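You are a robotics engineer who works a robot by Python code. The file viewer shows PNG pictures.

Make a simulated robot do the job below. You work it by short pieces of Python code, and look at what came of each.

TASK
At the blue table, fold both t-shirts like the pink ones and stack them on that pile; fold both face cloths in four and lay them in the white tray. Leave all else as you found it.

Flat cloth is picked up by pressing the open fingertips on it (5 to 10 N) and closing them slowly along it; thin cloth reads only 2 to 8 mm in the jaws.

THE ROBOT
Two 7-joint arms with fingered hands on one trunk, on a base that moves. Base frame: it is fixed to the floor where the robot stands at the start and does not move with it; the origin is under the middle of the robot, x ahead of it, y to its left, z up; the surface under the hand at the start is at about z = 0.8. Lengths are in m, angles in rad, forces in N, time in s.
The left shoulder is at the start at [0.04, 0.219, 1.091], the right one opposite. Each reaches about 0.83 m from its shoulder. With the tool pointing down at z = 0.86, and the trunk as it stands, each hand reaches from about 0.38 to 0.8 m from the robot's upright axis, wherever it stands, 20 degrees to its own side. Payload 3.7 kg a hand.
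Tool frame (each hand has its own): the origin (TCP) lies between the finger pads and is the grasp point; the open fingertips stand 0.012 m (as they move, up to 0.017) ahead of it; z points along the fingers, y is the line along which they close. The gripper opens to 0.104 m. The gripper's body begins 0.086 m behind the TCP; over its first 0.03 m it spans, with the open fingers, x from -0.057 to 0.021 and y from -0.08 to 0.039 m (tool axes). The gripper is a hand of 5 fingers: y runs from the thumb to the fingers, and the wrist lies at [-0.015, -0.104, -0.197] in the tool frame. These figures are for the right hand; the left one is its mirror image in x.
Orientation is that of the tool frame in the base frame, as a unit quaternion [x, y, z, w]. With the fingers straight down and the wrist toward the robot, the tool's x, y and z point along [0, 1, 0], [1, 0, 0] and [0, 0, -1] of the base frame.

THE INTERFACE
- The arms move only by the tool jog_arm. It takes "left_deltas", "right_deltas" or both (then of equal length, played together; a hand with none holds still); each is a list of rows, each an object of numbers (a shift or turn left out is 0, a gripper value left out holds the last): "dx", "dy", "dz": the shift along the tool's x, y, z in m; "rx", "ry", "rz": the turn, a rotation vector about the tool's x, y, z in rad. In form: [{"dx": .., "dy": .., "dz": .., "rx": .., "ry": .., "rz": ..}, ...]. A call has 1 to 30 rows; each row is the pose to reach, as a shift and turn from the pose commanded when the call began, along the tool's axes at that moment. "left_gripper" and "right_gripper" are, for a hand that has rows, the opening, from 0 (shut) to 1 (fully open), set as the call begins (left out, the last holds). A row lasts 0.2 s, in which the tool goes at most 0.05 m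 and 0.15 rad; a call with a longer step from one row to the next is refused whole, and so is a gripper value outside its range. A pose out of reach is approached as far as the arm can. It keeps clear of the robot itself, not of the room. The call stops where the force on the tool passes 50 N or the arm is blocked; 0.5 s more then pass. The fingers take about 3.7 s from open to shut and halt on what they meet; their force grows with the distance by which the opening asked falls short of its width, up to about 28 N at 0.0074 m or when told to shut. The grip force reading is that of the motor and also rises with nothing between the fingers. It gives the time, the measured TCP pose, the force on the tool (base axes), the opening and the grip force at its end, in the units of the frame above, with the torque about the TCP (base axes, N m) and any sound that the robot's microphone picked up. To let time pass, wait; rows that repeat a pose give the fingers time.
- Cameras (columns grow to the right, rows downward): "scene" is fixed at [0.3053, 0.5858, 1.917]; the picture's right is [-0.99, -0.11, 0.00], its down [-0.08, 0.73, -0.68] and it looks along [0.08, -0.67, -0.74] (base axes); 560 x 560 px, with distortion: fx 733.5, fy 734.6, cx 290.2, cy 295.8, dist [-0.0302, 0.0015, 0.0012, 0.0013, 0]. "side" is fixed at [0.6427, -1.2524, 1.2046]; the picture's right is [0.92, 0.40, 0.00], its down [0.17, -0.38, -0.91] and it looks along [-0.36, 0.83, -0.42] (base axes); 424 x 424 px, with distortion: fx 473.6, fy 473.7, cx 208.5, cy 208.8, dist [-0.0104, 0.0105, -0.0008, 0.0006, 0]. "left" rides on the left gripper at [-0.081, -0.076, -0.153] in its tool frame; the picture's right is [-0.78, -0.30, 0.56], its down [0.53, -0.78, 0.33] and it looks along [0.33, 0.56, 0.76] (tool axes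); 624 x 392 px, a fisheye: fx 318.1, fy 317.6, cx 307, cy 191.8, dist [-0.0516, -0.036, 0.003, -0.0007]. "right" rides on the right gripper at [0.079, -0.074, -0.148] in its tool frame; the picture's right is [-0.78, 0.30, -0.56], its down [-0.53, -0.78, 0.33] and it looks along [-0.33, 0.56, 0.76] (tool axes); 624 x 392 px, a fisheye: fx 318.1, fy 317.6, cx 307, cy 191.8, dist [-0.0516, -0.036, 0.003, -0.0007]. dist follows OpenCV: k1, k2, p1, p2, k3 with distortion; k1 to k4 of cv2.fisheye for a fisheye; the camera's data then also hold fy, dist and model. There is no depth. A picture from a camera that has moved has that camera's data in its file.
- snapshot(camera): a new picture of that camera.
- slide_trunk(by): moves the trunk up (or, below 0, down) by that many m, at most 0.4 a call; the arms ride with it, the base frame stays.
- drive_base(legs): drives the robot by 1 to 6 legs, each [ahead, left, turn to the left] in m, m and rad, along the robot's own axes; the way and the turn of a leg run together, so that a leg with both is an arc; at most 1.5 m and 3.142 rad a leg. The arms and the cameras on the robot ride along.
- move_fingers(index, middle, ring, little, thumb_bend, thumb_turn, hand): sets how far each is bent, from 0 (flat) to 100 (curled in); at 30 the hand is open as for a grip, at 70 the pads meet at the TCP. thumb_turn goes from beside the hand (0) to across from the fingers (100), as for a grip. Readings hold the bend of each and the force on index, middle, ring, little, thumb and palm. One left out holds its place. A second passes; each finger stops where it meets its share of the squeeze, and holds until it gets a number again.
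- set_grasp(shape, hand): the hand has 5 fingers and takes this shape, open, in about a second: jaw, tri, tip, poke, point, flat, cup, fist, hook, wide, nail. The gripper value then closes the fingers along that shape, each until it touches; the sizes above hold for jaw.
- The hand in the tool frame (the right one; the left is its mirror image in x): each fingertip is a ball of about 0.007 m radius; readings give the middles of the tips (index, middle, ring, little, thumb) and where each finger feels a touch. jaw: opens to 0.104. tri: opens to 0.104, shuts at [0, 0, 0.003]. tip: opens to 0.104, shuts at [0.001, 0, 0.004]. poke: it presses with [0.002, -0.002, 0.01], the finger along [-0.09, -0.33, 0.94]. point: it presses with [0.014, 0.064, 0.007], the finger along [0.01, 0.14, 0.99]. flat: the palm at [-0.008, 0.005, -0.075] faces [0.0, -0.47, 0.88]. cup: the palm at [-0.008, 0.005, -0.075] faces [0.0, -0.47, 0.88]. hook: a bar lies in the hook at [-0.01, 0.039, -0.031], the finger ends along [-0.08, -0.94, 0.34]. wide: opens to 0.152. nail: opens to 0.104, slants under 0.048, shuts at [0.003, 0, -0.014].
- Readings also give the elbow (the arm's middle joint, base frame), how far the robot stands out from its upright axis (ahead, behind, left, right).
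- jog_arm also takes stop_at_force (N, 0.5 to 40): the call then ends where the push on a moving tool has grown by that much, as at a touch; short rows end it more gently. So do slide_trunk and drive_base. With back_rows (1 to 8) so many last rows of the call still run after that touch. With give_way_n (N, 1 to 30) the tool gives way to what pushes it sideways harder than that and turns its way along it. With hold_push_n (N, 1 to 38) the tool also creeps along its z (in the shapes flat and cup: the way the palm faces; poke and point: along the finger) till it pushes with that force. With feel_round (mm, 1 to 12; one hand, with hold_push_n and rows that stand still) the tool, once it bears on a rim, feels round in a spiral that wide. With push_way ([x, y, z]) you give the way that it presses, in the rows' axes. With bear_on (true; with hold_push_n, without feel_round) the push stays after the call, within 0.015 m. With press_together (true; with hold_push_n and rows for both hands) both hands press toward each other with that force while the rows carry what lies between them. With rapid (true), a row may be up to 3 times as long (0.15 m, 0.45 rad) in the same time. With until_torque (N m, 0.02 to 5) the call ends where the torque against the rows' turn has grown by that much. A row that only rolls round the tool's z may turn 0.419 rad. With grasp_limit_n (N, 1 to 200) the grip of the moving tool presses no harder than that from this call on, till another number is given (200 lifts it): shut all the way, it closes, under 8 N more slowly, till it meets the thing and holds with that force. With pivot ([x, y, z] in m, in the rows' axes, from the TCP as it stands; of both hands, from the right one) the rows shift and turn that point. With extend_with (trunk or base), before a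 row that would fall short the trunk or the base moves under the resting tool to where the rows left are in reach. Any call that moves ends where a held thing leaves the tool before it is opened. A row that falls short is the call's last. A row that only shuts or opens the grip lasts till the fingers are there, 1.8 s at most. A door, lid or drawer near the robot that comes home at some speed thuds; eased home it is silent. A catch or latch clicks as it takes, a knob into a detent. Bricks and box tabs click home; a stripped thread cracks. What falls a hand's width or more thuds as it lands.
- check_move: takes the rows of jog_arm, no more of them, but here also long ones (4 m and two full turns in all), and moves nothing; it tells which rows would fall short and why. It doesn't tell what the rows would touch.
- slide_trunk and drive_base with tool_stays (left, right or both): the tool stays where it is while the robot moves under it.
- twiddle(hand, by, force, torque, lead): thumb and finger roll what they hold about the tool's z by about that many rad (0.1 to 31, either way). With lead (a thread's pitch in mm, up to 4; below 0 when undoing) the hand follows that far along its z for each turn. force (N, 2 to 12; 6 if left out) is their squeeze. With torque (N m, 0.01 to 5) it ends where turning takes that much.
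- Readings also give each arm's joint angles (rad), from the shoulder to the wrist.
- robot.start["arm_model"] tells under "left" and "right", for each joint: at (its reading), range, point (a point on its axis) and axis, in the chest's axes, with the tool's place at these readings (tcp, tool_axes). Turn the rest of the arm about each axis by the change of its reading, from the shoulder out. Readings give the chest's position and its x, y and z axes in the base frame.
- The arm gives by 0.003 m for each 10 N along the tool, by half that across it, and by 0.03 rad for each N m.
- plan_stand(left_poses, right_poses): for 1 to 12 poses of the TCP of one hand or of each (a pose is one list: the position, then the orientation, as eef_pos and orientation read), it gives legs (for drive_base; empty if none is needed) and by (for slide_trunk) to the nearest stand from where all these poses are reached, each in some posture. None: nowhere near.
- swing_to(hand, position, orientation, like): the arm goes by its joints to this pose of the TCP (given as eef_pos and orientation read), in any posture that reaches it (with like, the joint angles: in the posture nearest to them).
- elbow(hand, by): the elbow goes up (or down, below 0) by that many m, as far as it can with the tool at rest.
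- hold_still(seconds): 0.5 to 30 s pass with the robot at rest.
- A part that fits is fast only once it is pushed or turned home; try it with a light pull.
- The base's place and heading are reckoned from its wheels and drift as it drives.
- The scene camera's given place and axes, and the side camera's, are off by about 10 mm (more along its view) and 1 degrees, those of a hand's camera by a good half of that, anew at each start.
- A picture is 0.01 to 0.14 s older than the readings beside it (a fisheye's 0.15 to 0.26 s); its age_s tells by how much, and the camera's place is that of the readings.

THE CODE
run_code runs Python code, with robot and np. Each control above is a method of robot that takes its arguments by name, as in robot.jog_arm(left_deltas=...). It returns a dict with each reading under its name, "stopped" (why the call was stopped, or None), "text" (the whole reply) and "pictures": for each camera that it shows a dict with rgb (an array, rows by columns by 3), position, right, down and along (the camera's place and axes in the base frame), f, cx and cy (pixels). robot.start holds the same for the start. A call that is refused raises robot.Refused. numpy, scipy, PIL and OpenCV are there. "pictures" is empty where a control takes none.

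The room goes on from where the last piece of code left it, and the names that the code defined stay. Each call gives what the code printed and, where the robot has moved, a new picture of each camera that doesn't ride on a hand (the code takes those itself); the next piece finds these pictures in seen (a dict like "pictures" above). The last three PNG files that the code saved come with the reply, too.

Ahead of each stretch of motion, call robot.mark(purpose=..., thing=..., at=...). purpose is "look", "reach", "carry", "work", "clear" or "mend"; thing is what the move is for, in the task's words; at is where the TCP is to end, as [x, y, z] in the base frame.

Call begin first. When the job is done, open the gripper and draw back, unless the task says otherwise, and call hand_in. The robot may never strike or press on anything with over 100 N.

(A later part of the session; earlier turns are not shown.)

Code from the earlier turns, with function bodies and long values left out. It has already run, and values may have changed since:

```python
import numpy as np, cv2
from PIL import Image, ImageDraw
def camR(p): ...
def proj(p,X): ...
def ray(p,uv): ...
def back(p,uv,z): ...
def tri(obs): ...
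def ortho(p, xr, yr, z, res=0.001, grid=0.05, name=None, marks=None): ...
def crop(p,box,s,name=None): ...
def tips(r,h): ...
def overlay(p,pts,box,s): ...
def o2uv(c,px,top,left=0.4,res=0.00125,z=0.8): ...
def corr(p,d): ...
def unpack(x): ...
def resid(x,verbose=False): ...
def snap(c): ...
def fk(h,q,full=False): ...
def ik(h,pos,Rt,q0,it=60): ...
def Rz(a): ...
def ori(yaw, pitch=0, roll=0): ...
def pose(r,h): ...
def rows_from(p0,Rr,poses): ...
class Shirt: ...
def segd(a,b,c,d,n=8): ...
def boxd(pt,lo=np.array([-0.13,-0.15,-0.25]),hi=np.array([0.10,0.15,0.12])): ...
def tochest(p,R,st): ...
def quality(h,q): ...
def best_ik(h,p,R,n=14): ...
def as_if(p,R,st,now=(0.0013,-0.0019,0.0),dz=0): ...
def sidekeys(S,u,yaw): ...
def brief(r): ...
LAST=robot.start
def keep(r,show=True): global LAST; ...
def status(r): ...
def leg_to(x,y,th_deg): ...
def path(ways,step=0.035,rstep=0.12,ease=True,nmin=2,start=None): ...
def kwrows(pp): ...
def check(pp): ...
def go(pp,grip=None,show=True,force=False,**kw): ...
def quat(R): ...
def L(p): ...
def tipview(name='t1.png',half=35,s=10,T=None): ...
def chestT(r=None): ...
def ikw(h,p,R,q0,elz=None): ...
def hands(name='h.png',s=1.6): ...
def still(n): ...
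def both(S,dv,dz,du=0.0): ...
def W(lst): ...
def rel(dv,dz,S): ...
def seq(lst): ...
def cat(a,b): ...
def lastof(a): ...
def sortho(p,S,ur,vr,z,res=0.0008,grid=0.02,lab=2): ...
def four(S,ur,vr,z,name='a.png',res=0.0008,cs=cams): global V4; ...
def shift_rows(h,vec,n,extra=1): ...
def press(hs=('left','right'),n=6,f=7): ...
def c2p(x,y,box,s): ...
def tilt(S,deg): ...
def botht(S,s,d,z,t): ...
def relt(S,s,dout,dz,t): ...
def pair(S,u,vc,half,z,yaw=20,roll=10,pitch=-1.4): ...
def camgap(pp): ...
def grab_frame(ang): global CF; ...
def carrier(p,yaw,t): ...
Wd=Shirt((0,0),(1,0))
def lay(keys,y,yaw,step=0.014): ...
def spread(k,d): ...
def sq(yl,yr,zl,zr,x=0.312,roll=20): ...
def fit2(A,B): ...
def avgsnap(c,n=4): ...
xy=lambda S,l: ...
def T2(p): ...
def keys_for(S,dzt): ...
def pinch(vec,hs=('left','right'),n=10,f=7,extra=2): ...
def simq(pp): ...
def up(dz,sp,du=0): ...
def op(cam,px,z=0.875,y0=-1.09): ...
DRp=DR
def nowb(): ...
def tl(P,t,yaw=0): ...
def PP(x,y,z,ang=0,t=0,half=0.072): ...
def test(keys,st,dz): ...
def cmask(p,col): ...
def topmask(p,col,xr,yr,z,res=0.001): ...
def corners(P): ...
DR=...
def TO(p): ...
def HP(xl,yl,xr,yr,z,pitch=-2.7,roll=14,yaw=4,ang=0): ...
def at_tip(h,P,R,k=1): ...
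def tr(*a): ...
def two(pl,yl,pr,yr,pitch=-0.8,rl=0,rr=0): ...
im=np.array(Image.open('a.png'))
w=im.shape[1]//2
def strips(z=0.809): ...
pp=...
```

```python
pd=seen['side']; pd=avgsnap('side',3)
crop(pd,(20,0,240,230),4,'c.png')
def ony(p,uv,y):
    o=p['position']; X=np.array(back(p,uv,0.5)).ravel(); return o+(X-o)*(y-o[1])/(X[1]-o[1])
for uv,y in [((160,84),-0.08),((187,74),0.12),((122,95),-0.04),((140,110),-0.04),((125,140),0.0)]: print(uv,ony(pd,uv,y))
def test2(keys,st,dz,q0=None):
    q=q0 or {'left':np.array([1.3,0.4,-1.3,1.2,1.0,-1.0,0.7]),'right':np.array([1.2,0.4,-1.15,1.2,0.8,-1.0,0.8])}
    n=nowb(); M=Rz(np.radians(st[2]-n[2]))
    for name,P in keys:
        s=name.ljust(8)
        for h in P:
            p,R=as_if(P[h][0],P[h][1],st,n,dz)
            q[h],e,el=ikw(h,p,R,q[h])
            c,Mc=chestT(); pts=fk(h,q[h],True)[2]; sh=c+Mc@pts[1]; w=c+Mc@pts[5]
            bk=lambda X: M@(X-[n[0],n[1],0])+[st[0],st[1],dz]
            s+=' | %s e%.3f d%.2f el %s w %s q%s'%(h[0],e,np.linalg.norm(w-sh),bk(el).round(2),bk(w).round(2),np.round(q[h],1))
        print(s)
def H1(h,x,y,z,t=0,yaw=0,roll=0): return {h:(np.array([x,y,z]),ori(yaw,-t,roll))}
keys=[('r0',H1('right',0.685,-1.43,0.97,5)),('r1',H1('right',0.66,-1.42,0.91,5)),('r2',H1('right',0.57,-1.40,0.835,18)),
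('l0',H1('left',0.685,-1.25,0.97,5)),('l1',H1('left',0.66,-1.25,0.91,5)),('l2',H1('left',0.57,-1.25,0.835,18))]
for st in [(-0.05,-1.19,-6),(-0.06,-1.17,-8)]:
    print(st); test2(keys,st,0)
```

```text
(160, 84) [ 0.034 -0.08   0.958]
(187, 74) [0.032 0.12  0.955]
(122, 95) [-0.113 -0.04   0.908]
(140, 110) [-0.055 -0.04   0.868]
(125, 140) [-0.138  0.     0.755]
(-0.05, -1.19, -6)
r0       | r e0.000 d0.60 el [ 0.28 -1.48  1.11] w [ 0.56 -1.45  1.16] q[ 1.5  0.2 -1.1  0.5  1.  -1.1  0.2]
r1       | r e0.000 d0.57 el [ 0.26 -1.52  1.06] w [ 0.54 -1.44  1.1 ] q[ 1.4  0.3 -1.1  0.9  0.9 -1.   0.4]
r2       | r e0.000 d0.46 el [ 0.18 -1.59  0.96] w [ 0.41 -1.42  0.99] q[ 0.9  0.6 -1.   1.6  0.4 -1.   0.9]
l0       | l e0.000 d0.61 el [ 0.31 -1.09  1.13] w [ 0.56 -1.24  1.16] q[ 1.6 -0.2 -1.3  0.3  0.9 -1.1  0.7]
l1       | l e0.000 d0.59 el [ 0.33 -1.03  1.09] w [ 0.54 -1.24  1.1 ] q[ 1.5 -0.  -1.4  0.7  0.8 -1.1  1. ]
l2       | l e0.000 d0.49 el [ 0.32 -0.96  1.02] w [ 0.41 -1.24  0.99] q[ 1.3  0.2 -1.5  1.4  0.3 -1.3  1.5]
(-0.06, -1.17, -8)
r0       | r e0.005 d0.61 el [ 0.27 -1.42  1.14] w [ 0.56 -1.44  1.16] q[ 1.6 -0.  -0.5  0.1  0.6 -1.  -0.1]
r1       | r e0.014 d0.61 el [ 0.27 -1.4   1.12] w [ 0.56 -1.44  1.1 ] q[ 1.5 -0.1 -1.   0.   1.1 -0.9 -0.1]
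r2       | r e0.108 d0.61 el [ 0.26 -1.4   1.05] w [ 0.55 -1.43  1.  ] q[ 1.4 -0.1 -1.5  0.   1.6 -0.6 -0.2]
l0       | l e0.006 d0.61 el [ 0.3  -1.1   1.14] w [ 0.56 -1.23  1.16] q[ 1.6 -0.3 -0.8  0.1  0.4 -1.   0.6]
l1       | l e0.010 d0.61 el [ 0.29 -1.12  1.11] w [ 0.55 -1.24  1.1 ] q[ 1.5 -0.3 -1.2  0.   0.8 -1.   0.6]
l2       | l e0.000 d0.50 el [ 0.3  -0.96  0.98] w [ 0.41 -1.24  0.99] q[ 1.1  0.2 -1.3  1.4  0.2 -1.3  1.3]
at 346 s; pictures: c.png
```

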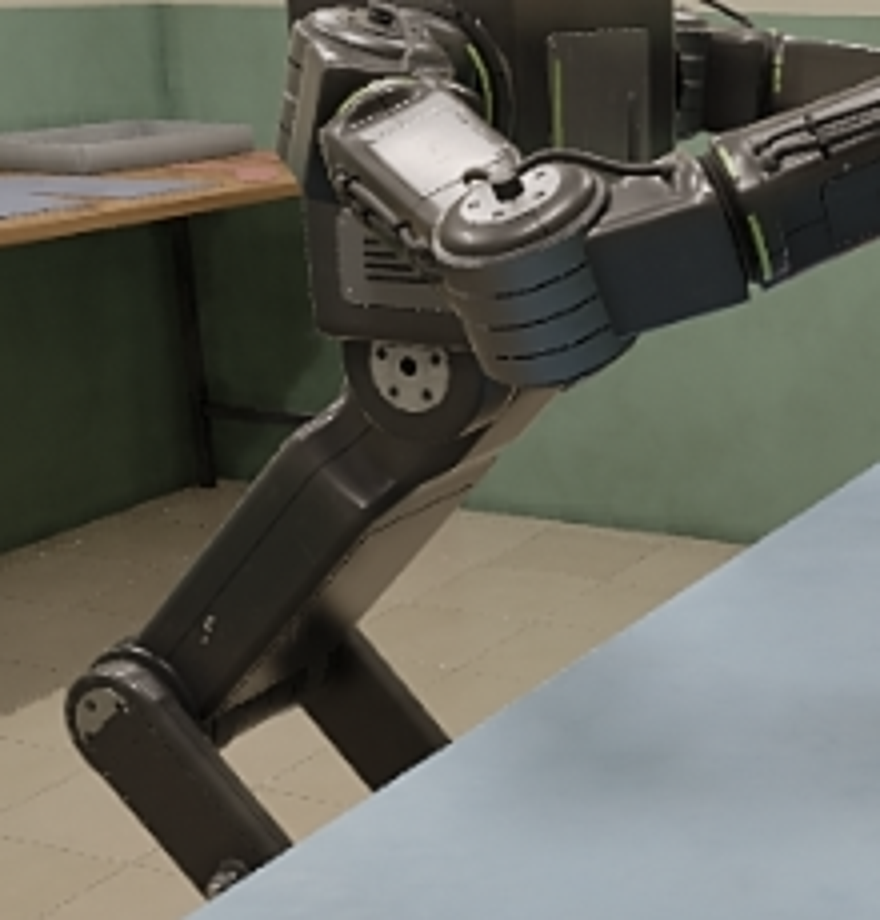

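```python
robot.mark(purpose='carry',thing='both face cloths',at=[0.47,-0.15,1.0])
pp=path(W([two((0.465,0.145,0.985),-45,(0.445,-0.17,0.985),50),two((0.47,0.185,1.0),6,(0.48,-0.15,1.0),9,pitch=-3)]),step=0.03,rstep=0.11)
print(len(pp['left']),camgap(pp),check(pp))
for h,o in simq(pp).items(): print(h,o[-1])
go(pp)
hands()
crop(avgsnap('side',4),(255,45,395,175),8,'c.png')
crop(avgsnap('scene',4),(170,300,350,560),4,'b.png')
```

```text
17 [0.195 0.198 0.202 0.207 0.213 0.219 0.227 0.235 0.243 0.252 0.262 0.249 0.23  0.212 0.195 0.179 0.172] [('every row is in reach', '')]
left (array([ 1.648,  0.759, -1.413,  1.86 ,  1.027, -1.511,  1.204]), array([0.217, 0.441, 1.135]), np.float64(0.00028733402140955716))
right (array([ 1.428,  0.728, -1.119,  1.763,  1.035, -1.435,  0.759]), array([ 0.199, -0.398,  1.087]), np.float64(0.00026113531778802665))
t 350.6 stopped None base [-0.078  0.023 -0.023] chest z 1.112
  left  p [0.47  0.185 1.   ] F [-0.7 -0.1 -0.2] w 0.0000 gf 27.9 ff [0.1 0.  0.1 0.  0.  0.1] el [0.21 0.44 1.14] q [ 1.67  0.77 -1.43  1.87  1.04 -1.5   1.21]
  right p [ 0.479 -0.15   1.   ] F [-0.3  0.4 -0.6] w 0.0000 gf 28.3 ff [0.  0.1 0.1 0.  0.  0. ] el [ 0.2  -0.4   1.09] q [ 1.44  0.73 -1.13  1.77  1.04 -1.44  0.76]
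at 351 s; pictures: scene, side, h.png, c.png, b.png
```

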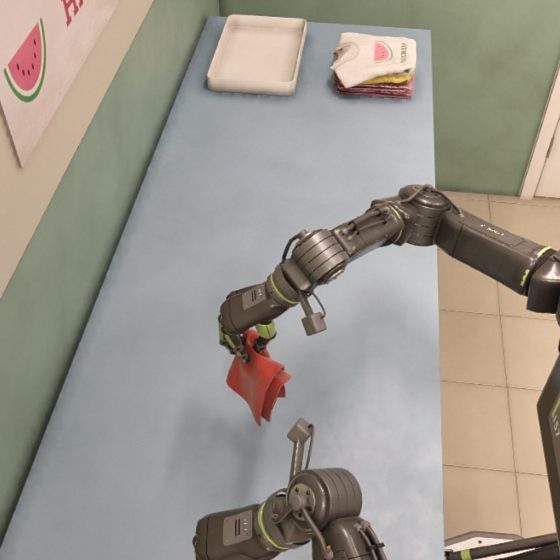

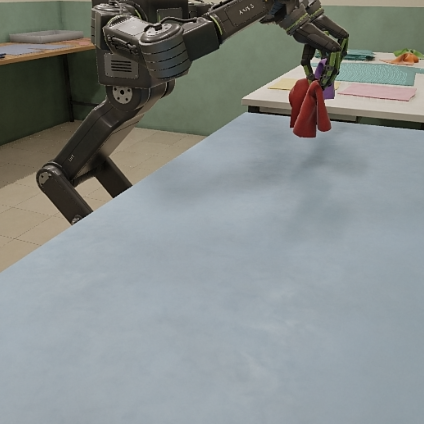

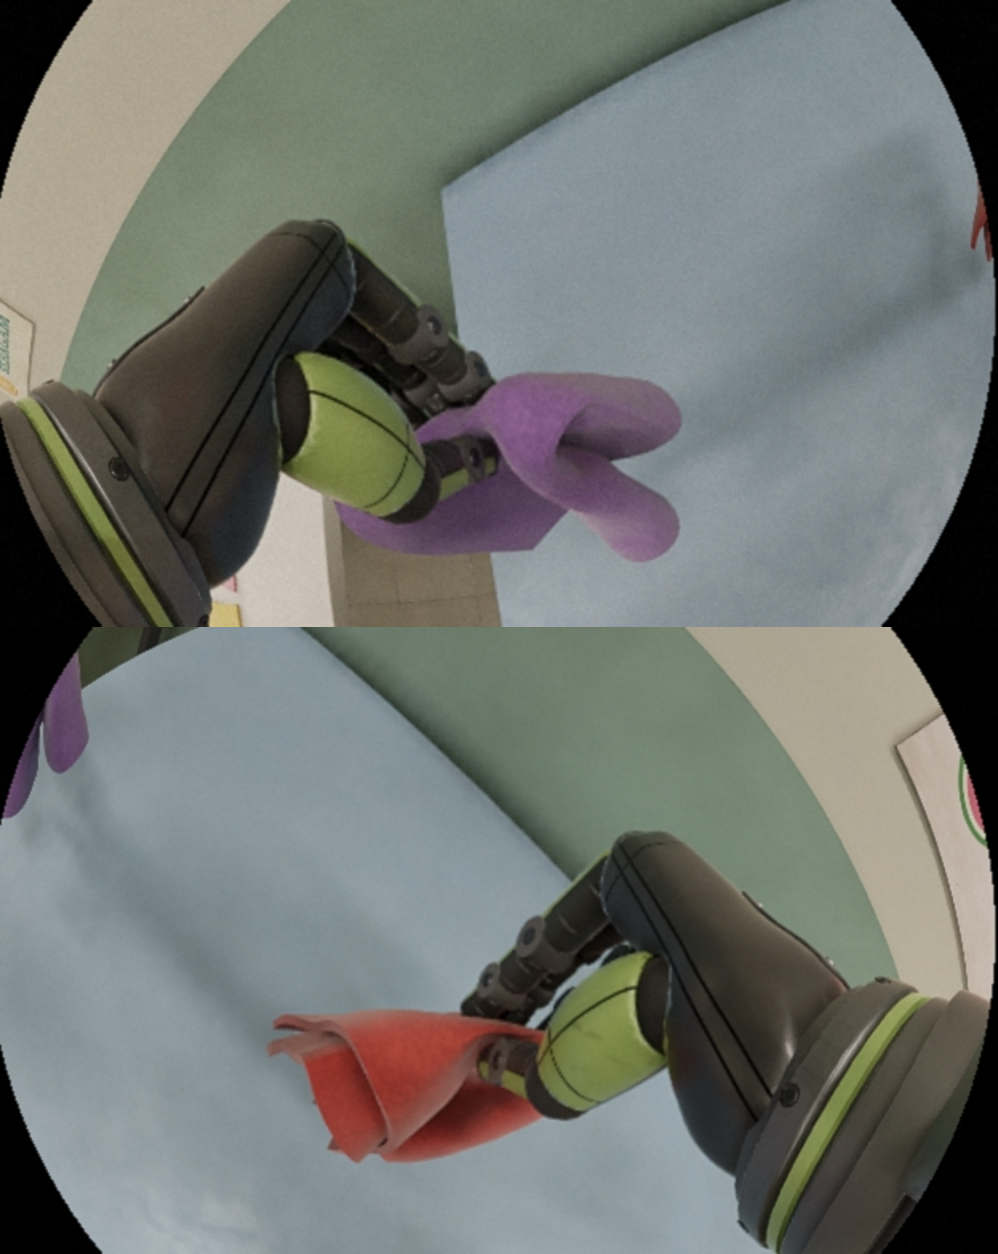

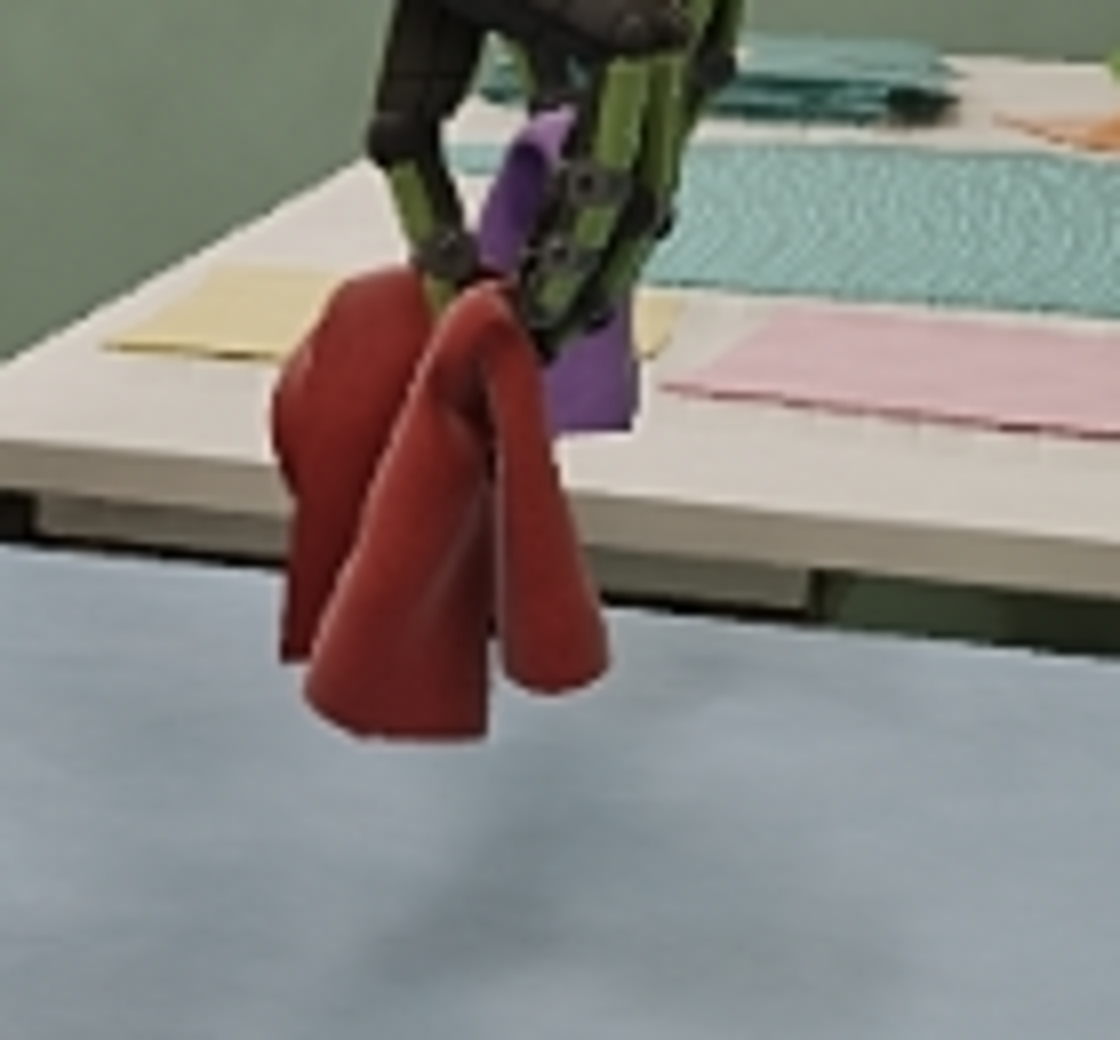

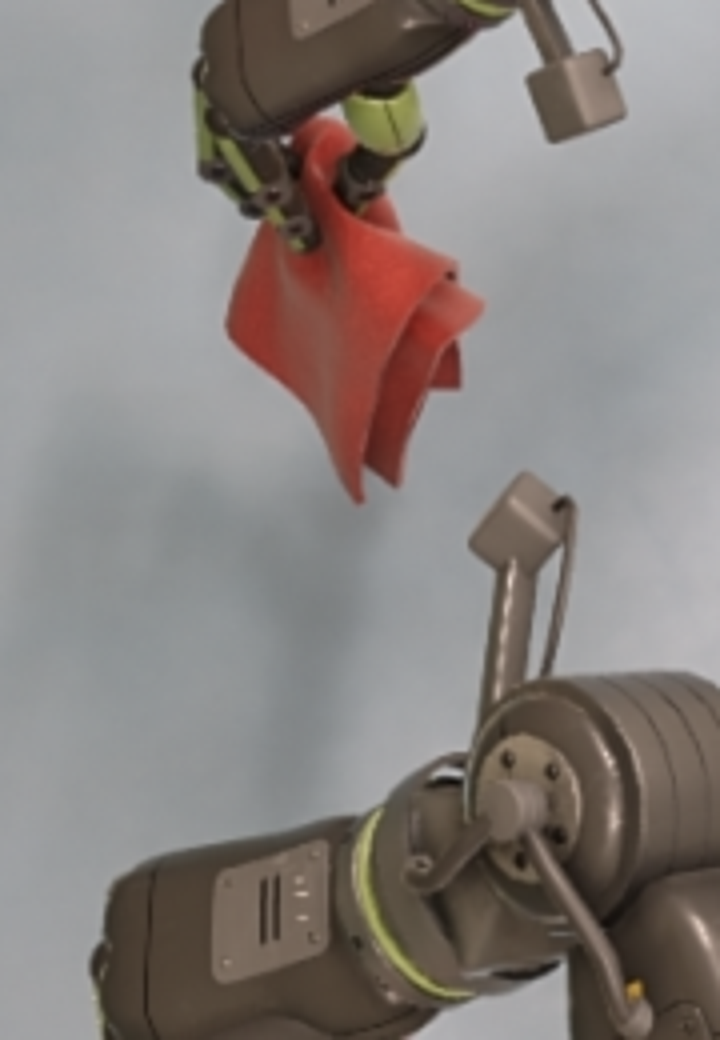

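```python
print(LAST['left_fingertips'],LAST['right_fingertips'])
t=TO((-0.035,-1.185)); leg=leg_to(float(t[0]),float(t[1]),-10+np.degrees(DR[0])); print(t,leg,LAST['stands out'])
robot.mark(purpose='carry',thing='both face cloths',at=[0.52,-1.17,1.0])
keep(robot.drive_base(legs=[leg]))
print(LAST['left_fingertips'],LAST['right_fingertips'])
hands()
crop(avgsnap('scene',4),(170,0,440,130),5,'b.png')
four(Wd,(0.10,0.80),(-1.62,-1.06),0.845,cs=['left','right'],res=0.0008,name='a.png')
```

```text
[[-0.0052, -0.0015, 0.0034], [0.0123, 0.0015, 0.0046], [0.0278, 0.0014, 0.0002], [0.0428, 0.0015, -0.0117], [0.0061, -0.0191, 0.0021]] [[0.0054, -0.0032, 0.003], [-0.0101, 0.002, 0.0044], [-0.0279, 0.002, 0.0013], [-0.043, 0.0012, -0.0124], [-0.0087, -0.0192, 0.0018]]
[-0.05  -1.198] [0.17739676183379605, -1.2105255743000618, -0.19944686361850583] [0.61, 0.37, 0.49, 0.49]
t 357.7 stopped None base [-0.057 -1.171 -0.241] chest z 1.112
  left  p [ 0.513 -1.133  1.   ] F [-0.7  0.  -0.1] w 0.0000 gf 28.1 ff [0.1 0.  0.1 0.  0.1 0. ] el [ 0.32 -0.83  1.14] q [ 1.67  0.77 -1.43  1.87  1.03 -1.5   1.21]
  right p [ 0.452 -1.462  1.   ] F [-0.1  0.2 -0.4] w 0.0000 gf 27.9 ff [0.  0.1 0.  0.  0.  0. ] el [ 0.12 -1.65  1.09] q [ 1.44  0.73 -1.13  1.76  1.04 -1.43  0.76]
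[[-0.0061, 0.0, 0.0027], [0.0123, 0.0015, 0.0046], [0.0278, 0.0014, 0.0002], [0.0428, 0.0015, -0.0117], [0.0041, -0.0196, 0.0022]] [[0.0054, -0.0032, 0.003], [-0.0101, 0.002, 0.0044], [-0.0284, 0.0026, 0.0008], [-0.043, 0.0012, -0.0124], [-0.0112, -0.0178, 0.0013]]
at 359 s; pictures: scene, side, h.png, b.png, a.png
```

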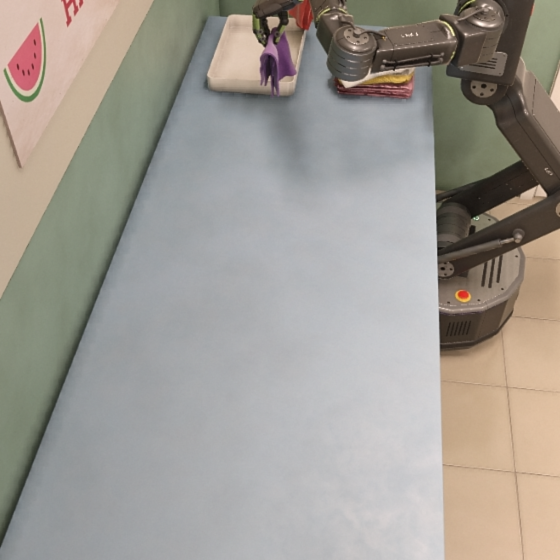

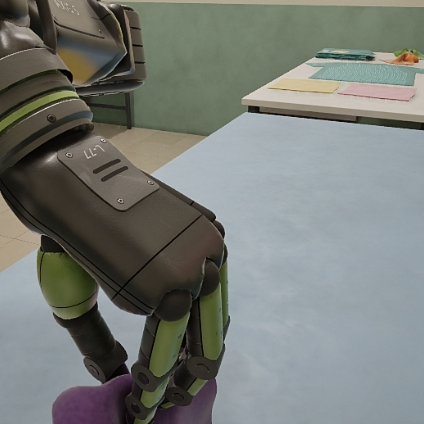

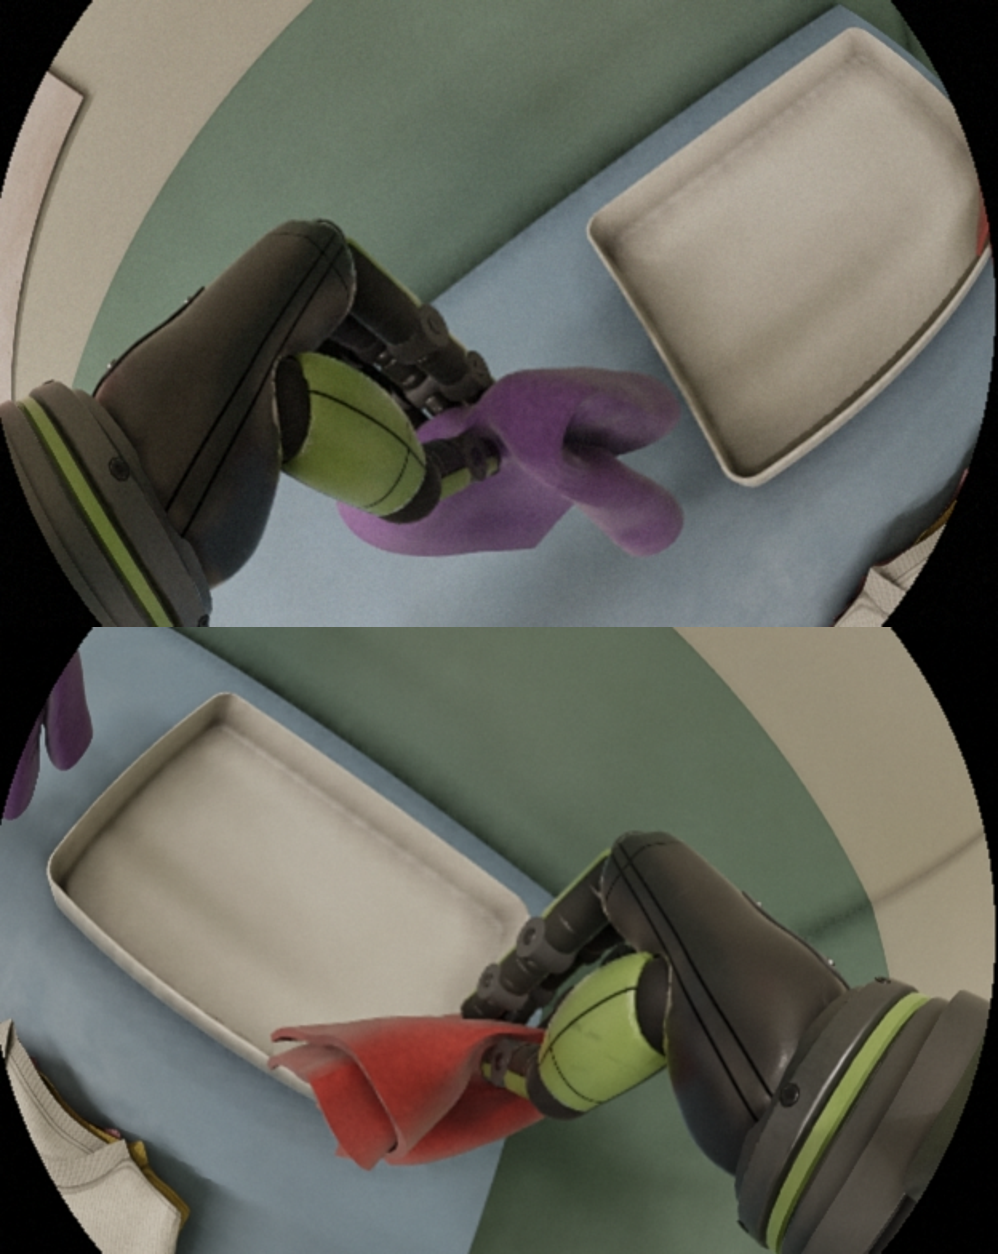

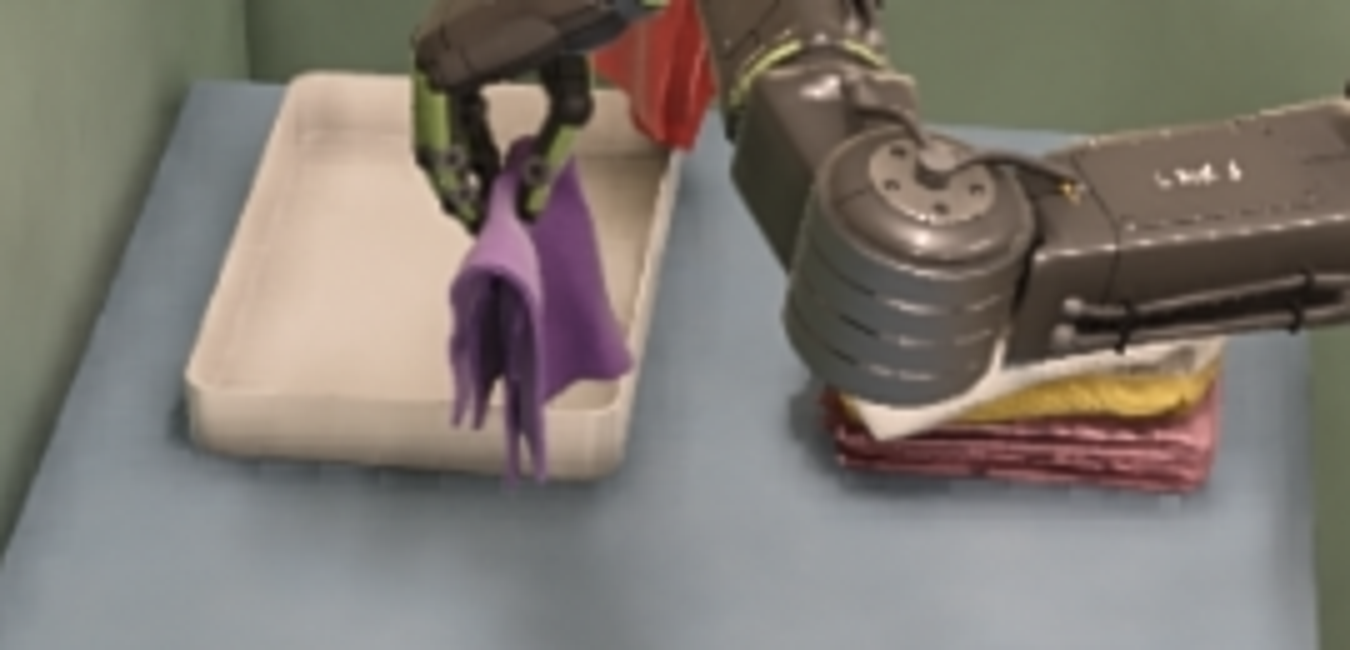

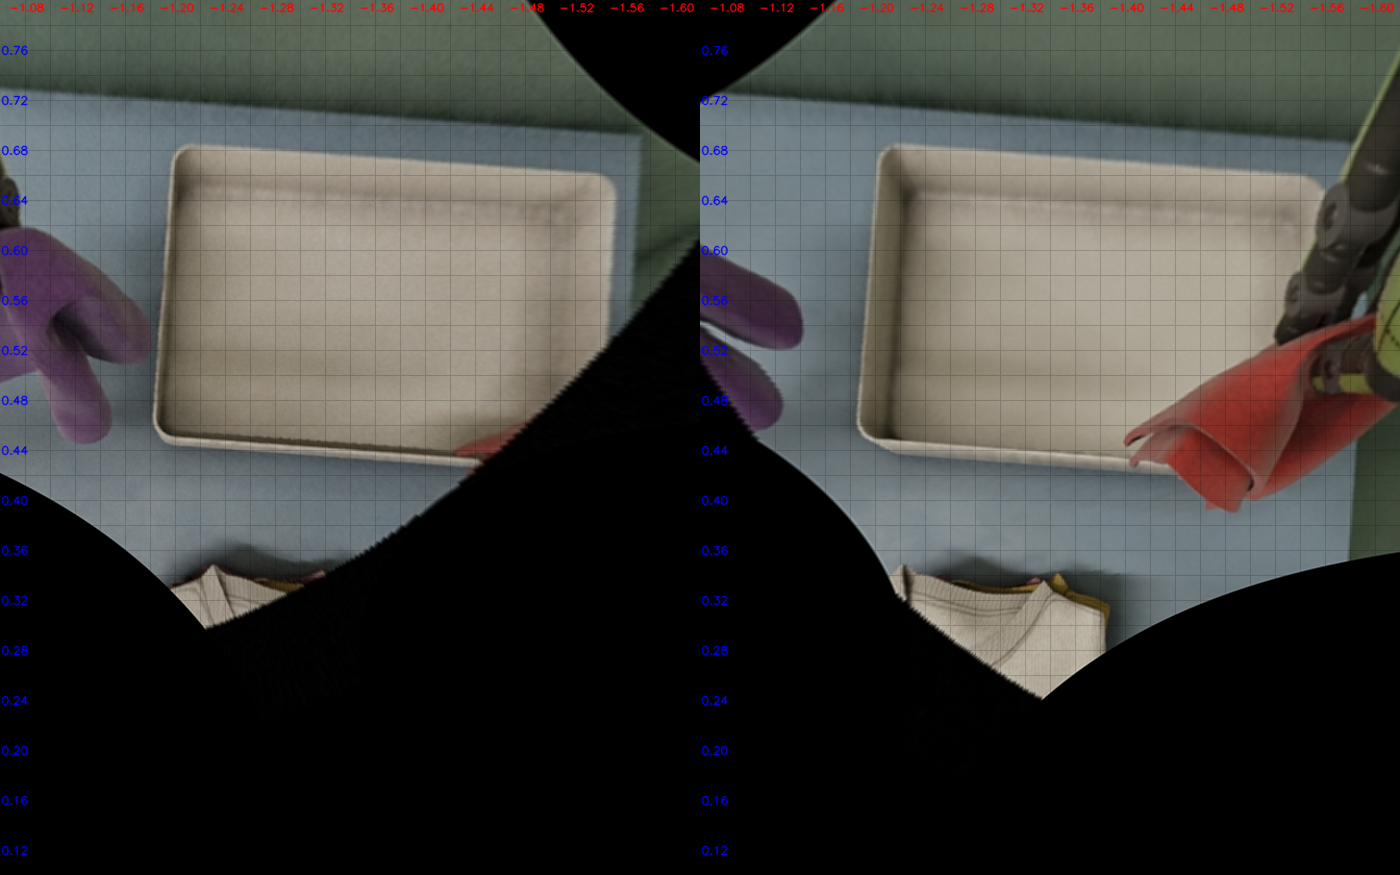

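```python
Ti=lambda p:Rz(-DRp[0])[:2,:2]@(np.array(p)-DRp[1])
DR=fit2([Ti(p) for p in [(0.475,-1.163),(0.708,-1.170),(0.699,-1.521),(0.463,-1.513)]],[(0.447,-1.185),(0.685,-1.199),(0.660,-1.553),(0.423,-1.538)])
TA=-3.8; TC=np.array([0.554,-1.369])
TRY=Shirt(TC,TC+[np.cos(np.radians(TA)),np.sin(np.radians(TA))]); print(TRY.ang,TRY.p(0.1,0.08,0.9))
def K(u,v,z,t,yaw=0,roll=0): return (TRY.p(u,v,z),ori(TA+yaw,-t,roll))
robot.mark(purpose='carry',thing='purple face cloth',at=[float(x) for x in TRY.p(-0.04,0.078,0.84)])
pp=path({'left':[K(0.02,0.15,0.995,9),K(0.082,0.07,0.975,16),K(0.088,0.06,0.935,18)],'right':[K(-0.04,-0.15,1.01,5),K(-0.01,-0.175,1.02,6),K(-0.01,-0.18,1.02,6)]},step=0.022)
print(len(pp['left']),camgap(pp),check(pp))
for h,o in simq(pp).items(): print(h,o[len(o)//2],o[-1])
```

```text
drift deg -3.7590526252984646 res 0.0033841301922593603
-3.8000000000000007 [ 0.659 -1.296  0.9  ]
13 [0.169 0.164 0.159 0.153 0.146 0.139 0.131 0.123 0.119 0.118 0.123 0.137 0.147] [('every row is in reach', '')]
left (array([ 1.641,  0.362, -1.5  ,  1.369,  0.838, -1.363,  1.226]), array([ 0.352, -0.95 ,  1.135]), np.float64(2.7167774588912697e-05)) (array([ 1.537,  0.106, -1.585,  1.008,  0.64 , -1.15 ,  1.3  ]), array([ 0.347, -1.031,  1.101]), np.float64(4.039334457279744e-06))
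right (array([ 1.473,  0.681, -1.117,  1.431,  1.069, -1.299,  0.513]), array([ 0.138, -1.637,  1.095]), np.float64(1.1794307878778408e-05)) (array([ 1.492,  0.656, -1.107,  1.302,  1.09 , -1.259,  0.413]), array([ 0.144, -1.632,  1.1  ]), np.float64(1.0807862379039691e-05))
at 359 s; pictures: scene, side
```

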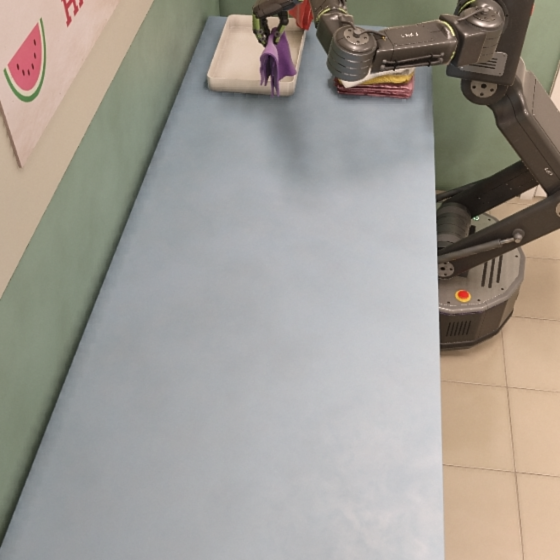

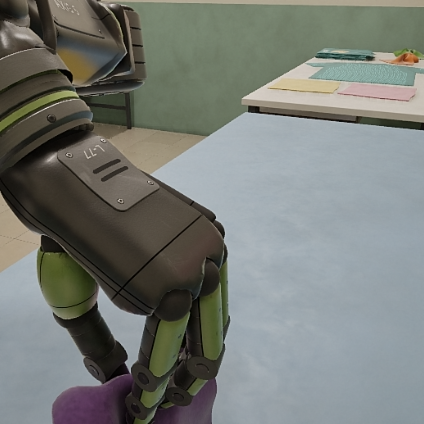

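```python
go(pp)
print(LAST['left_fingertips'],LAST['right_fingertips'])
def trayview(z=0.812):
    hands()
    crop(avgsnap('scene',5),(190,0,330,105),9,'b.png')
    four(TRY,(-0.14,0.14),(-0.20,0.20),z,cs=['left','right'],res=0.0006,name='a.png')
trayview()
```

```text
t 363.0 stopped None base [-0.057 -1.171 -0.241] chest z 1.112
  left  p [ 0.646 -1.315  0.936] F [-0.9 -0.1 -0.2] w 0.0000 gf 27.7 ff [0.  0.1 0.  0.1 0.1 0. ] el [ 0.35 -1.03  1.1 ] q [ 1.54  0.12 -1.58  1.03  0.64 -1.15  1.31]
  right p [ 0.532 -1.548  1.02 ] F [-0.2  0.5 -0.5] w 0.0000 gf 28.0 ff [0.  0.1 0.  0.1 0.  0.1] el [ 0.14 -1.63  1.1 ] q [ 1.48  0.65 -1.09  1.31  1.08 -1.27  0.42]
[[-0.0061, 0.0, 0.0027], [0.0131, 0.0031, 0.0047], [0.0282, 0.002, 0.0012], [0.0428, 0.0015, -0.0117], [0.0054, -0.0171, 0.0018]] [[0.0054, -0.0032, 0.003], [-0.0103, 0.0028, 0.0055], [-0.0284, 0.0026, 0.0008], [-0.043, 0.0012, -0.0124], [-0.0112, -0.0178, 0.0013]]
at 363 s; pictures: scene, side, h.png, b.png, a.png
```

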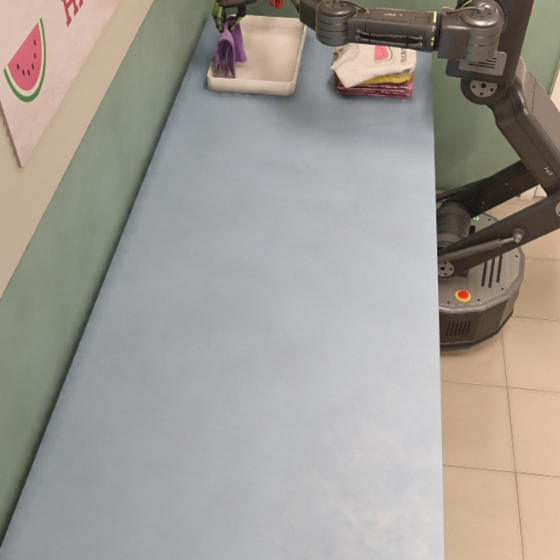

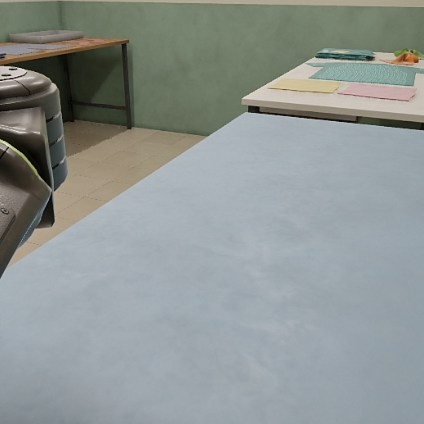

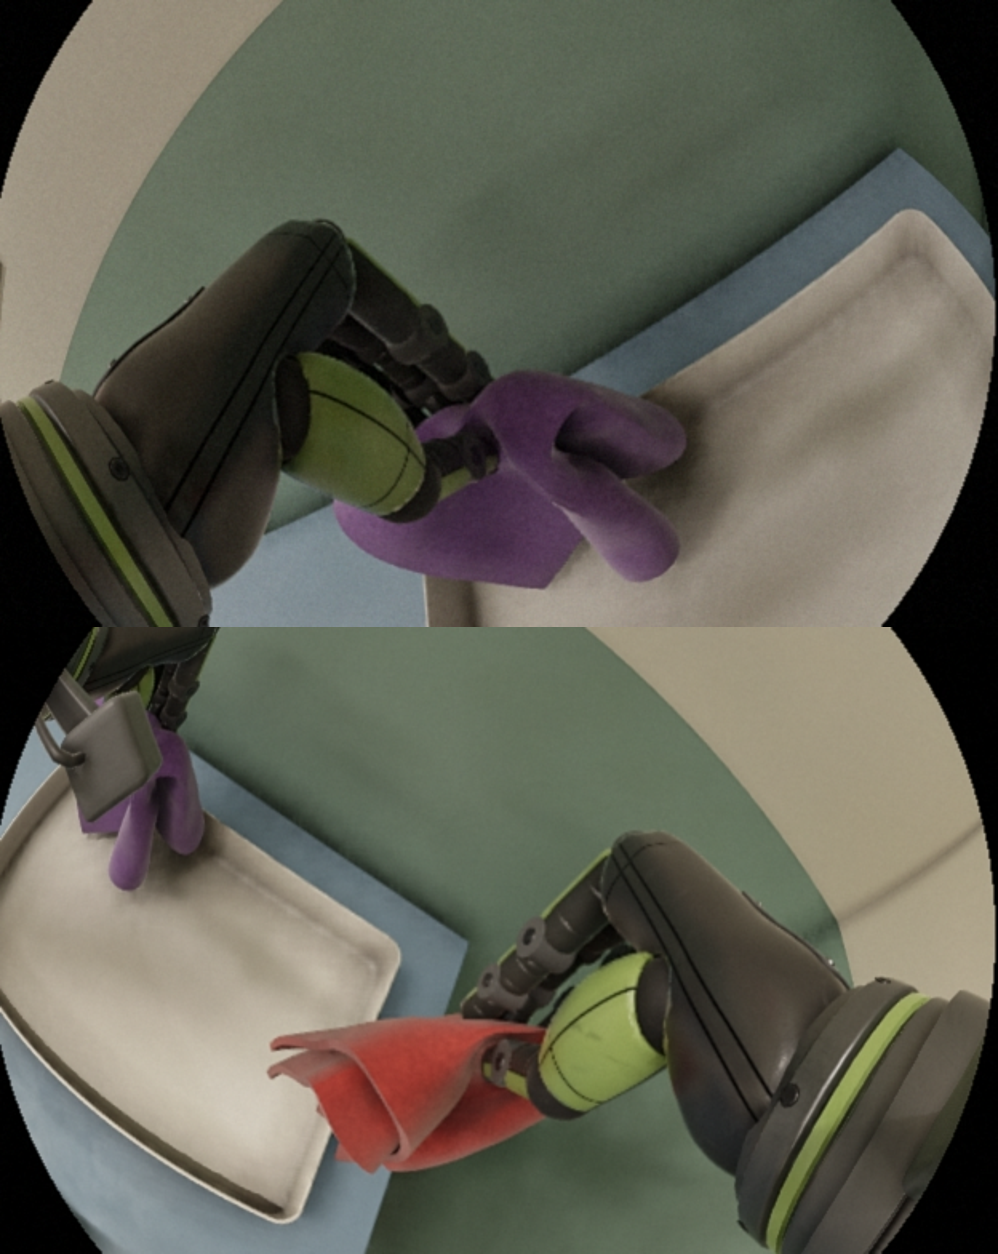

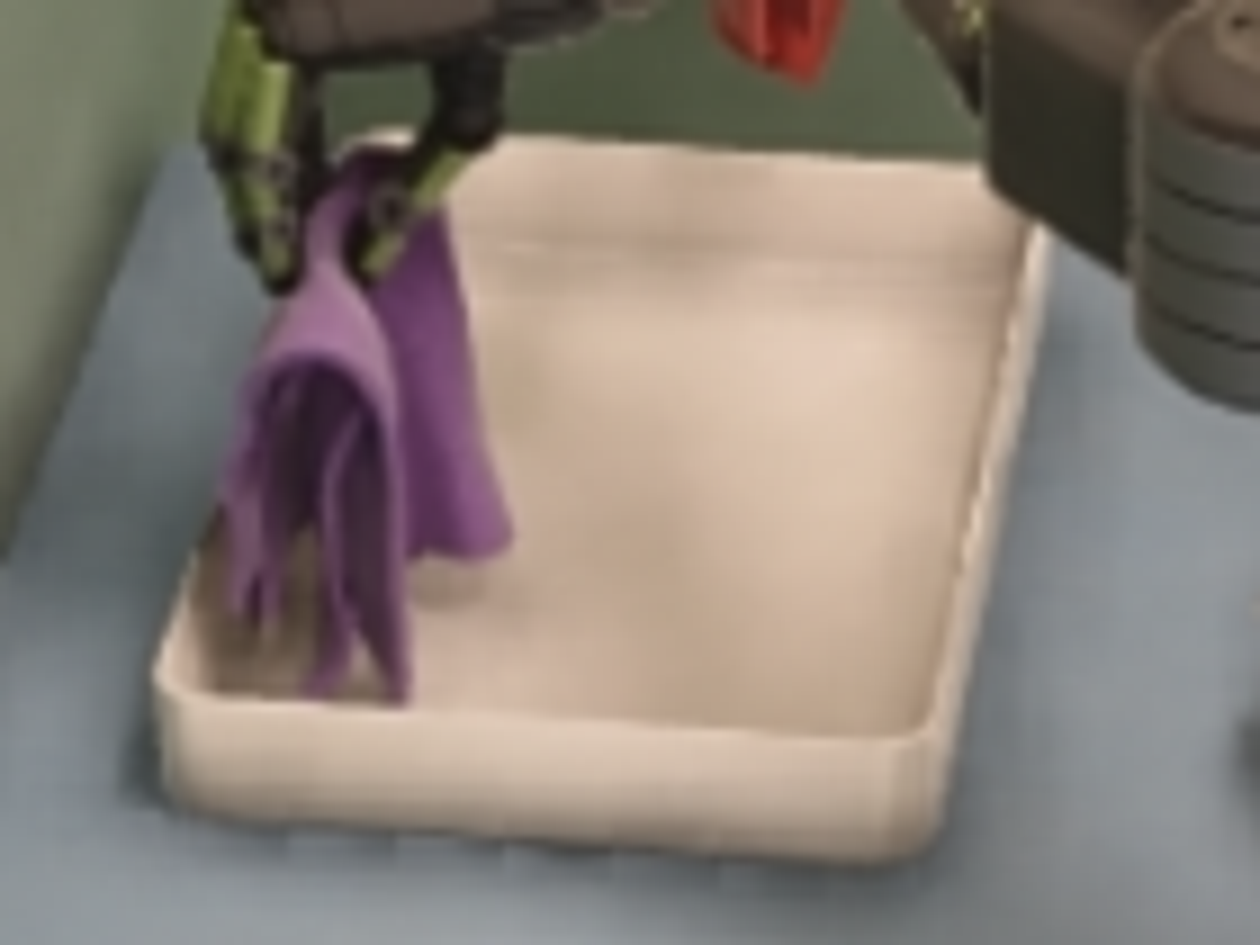

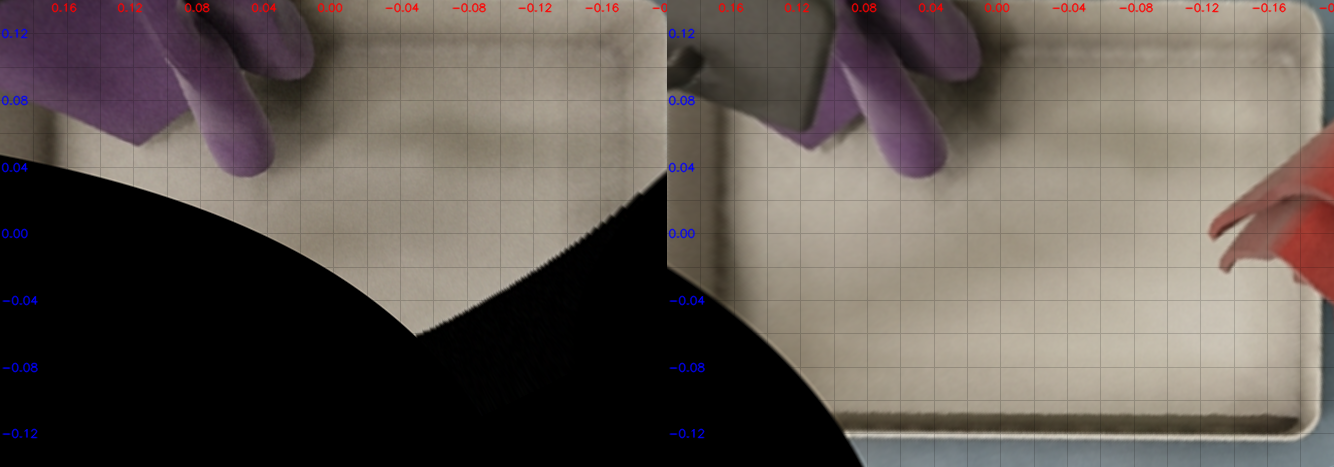

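```python
robot.mark(purpose='work',thing='purple face cloth',at=[float(x) for x in TRY.p(0.012,0.088,0.90)])
go(path({'left':[K(0.08,0.06,0.922,18),K(0.05,0.08,0.915,18),K(0.012,0.088,0.90,18)]},step=0.011))
trayview()
```

```text
t 365.6 stopped None base [-0.057 -1.171 -0.241] chest z 1.112
  left  p [ 0.571 -1.281  0.9  ] F [-0.3 -0.3  0. ] w 0.0000 gf 28.6 ff [0.  0.  0.  0.  0.1 0.1] el [ 0.35 -0.97  1.09] q [ 1.49  0.3  -1.63  1.49  0.53 -1.35  1.53]
  right p [ 0.532 -1.548  1.02 ] F [-0.3  0.3 -0.4] w 0.0000 gf 28.2 ff [0.1 0.1 0.1 0.  0.  0.1] el [ 0.14 -1.63  1.1 ] q [ 1.48  0.65 -1.09  1.31  1.08 -1.27  0.42]
at 366 s; pictures: scene, side, h.png, b.png, a.png
```

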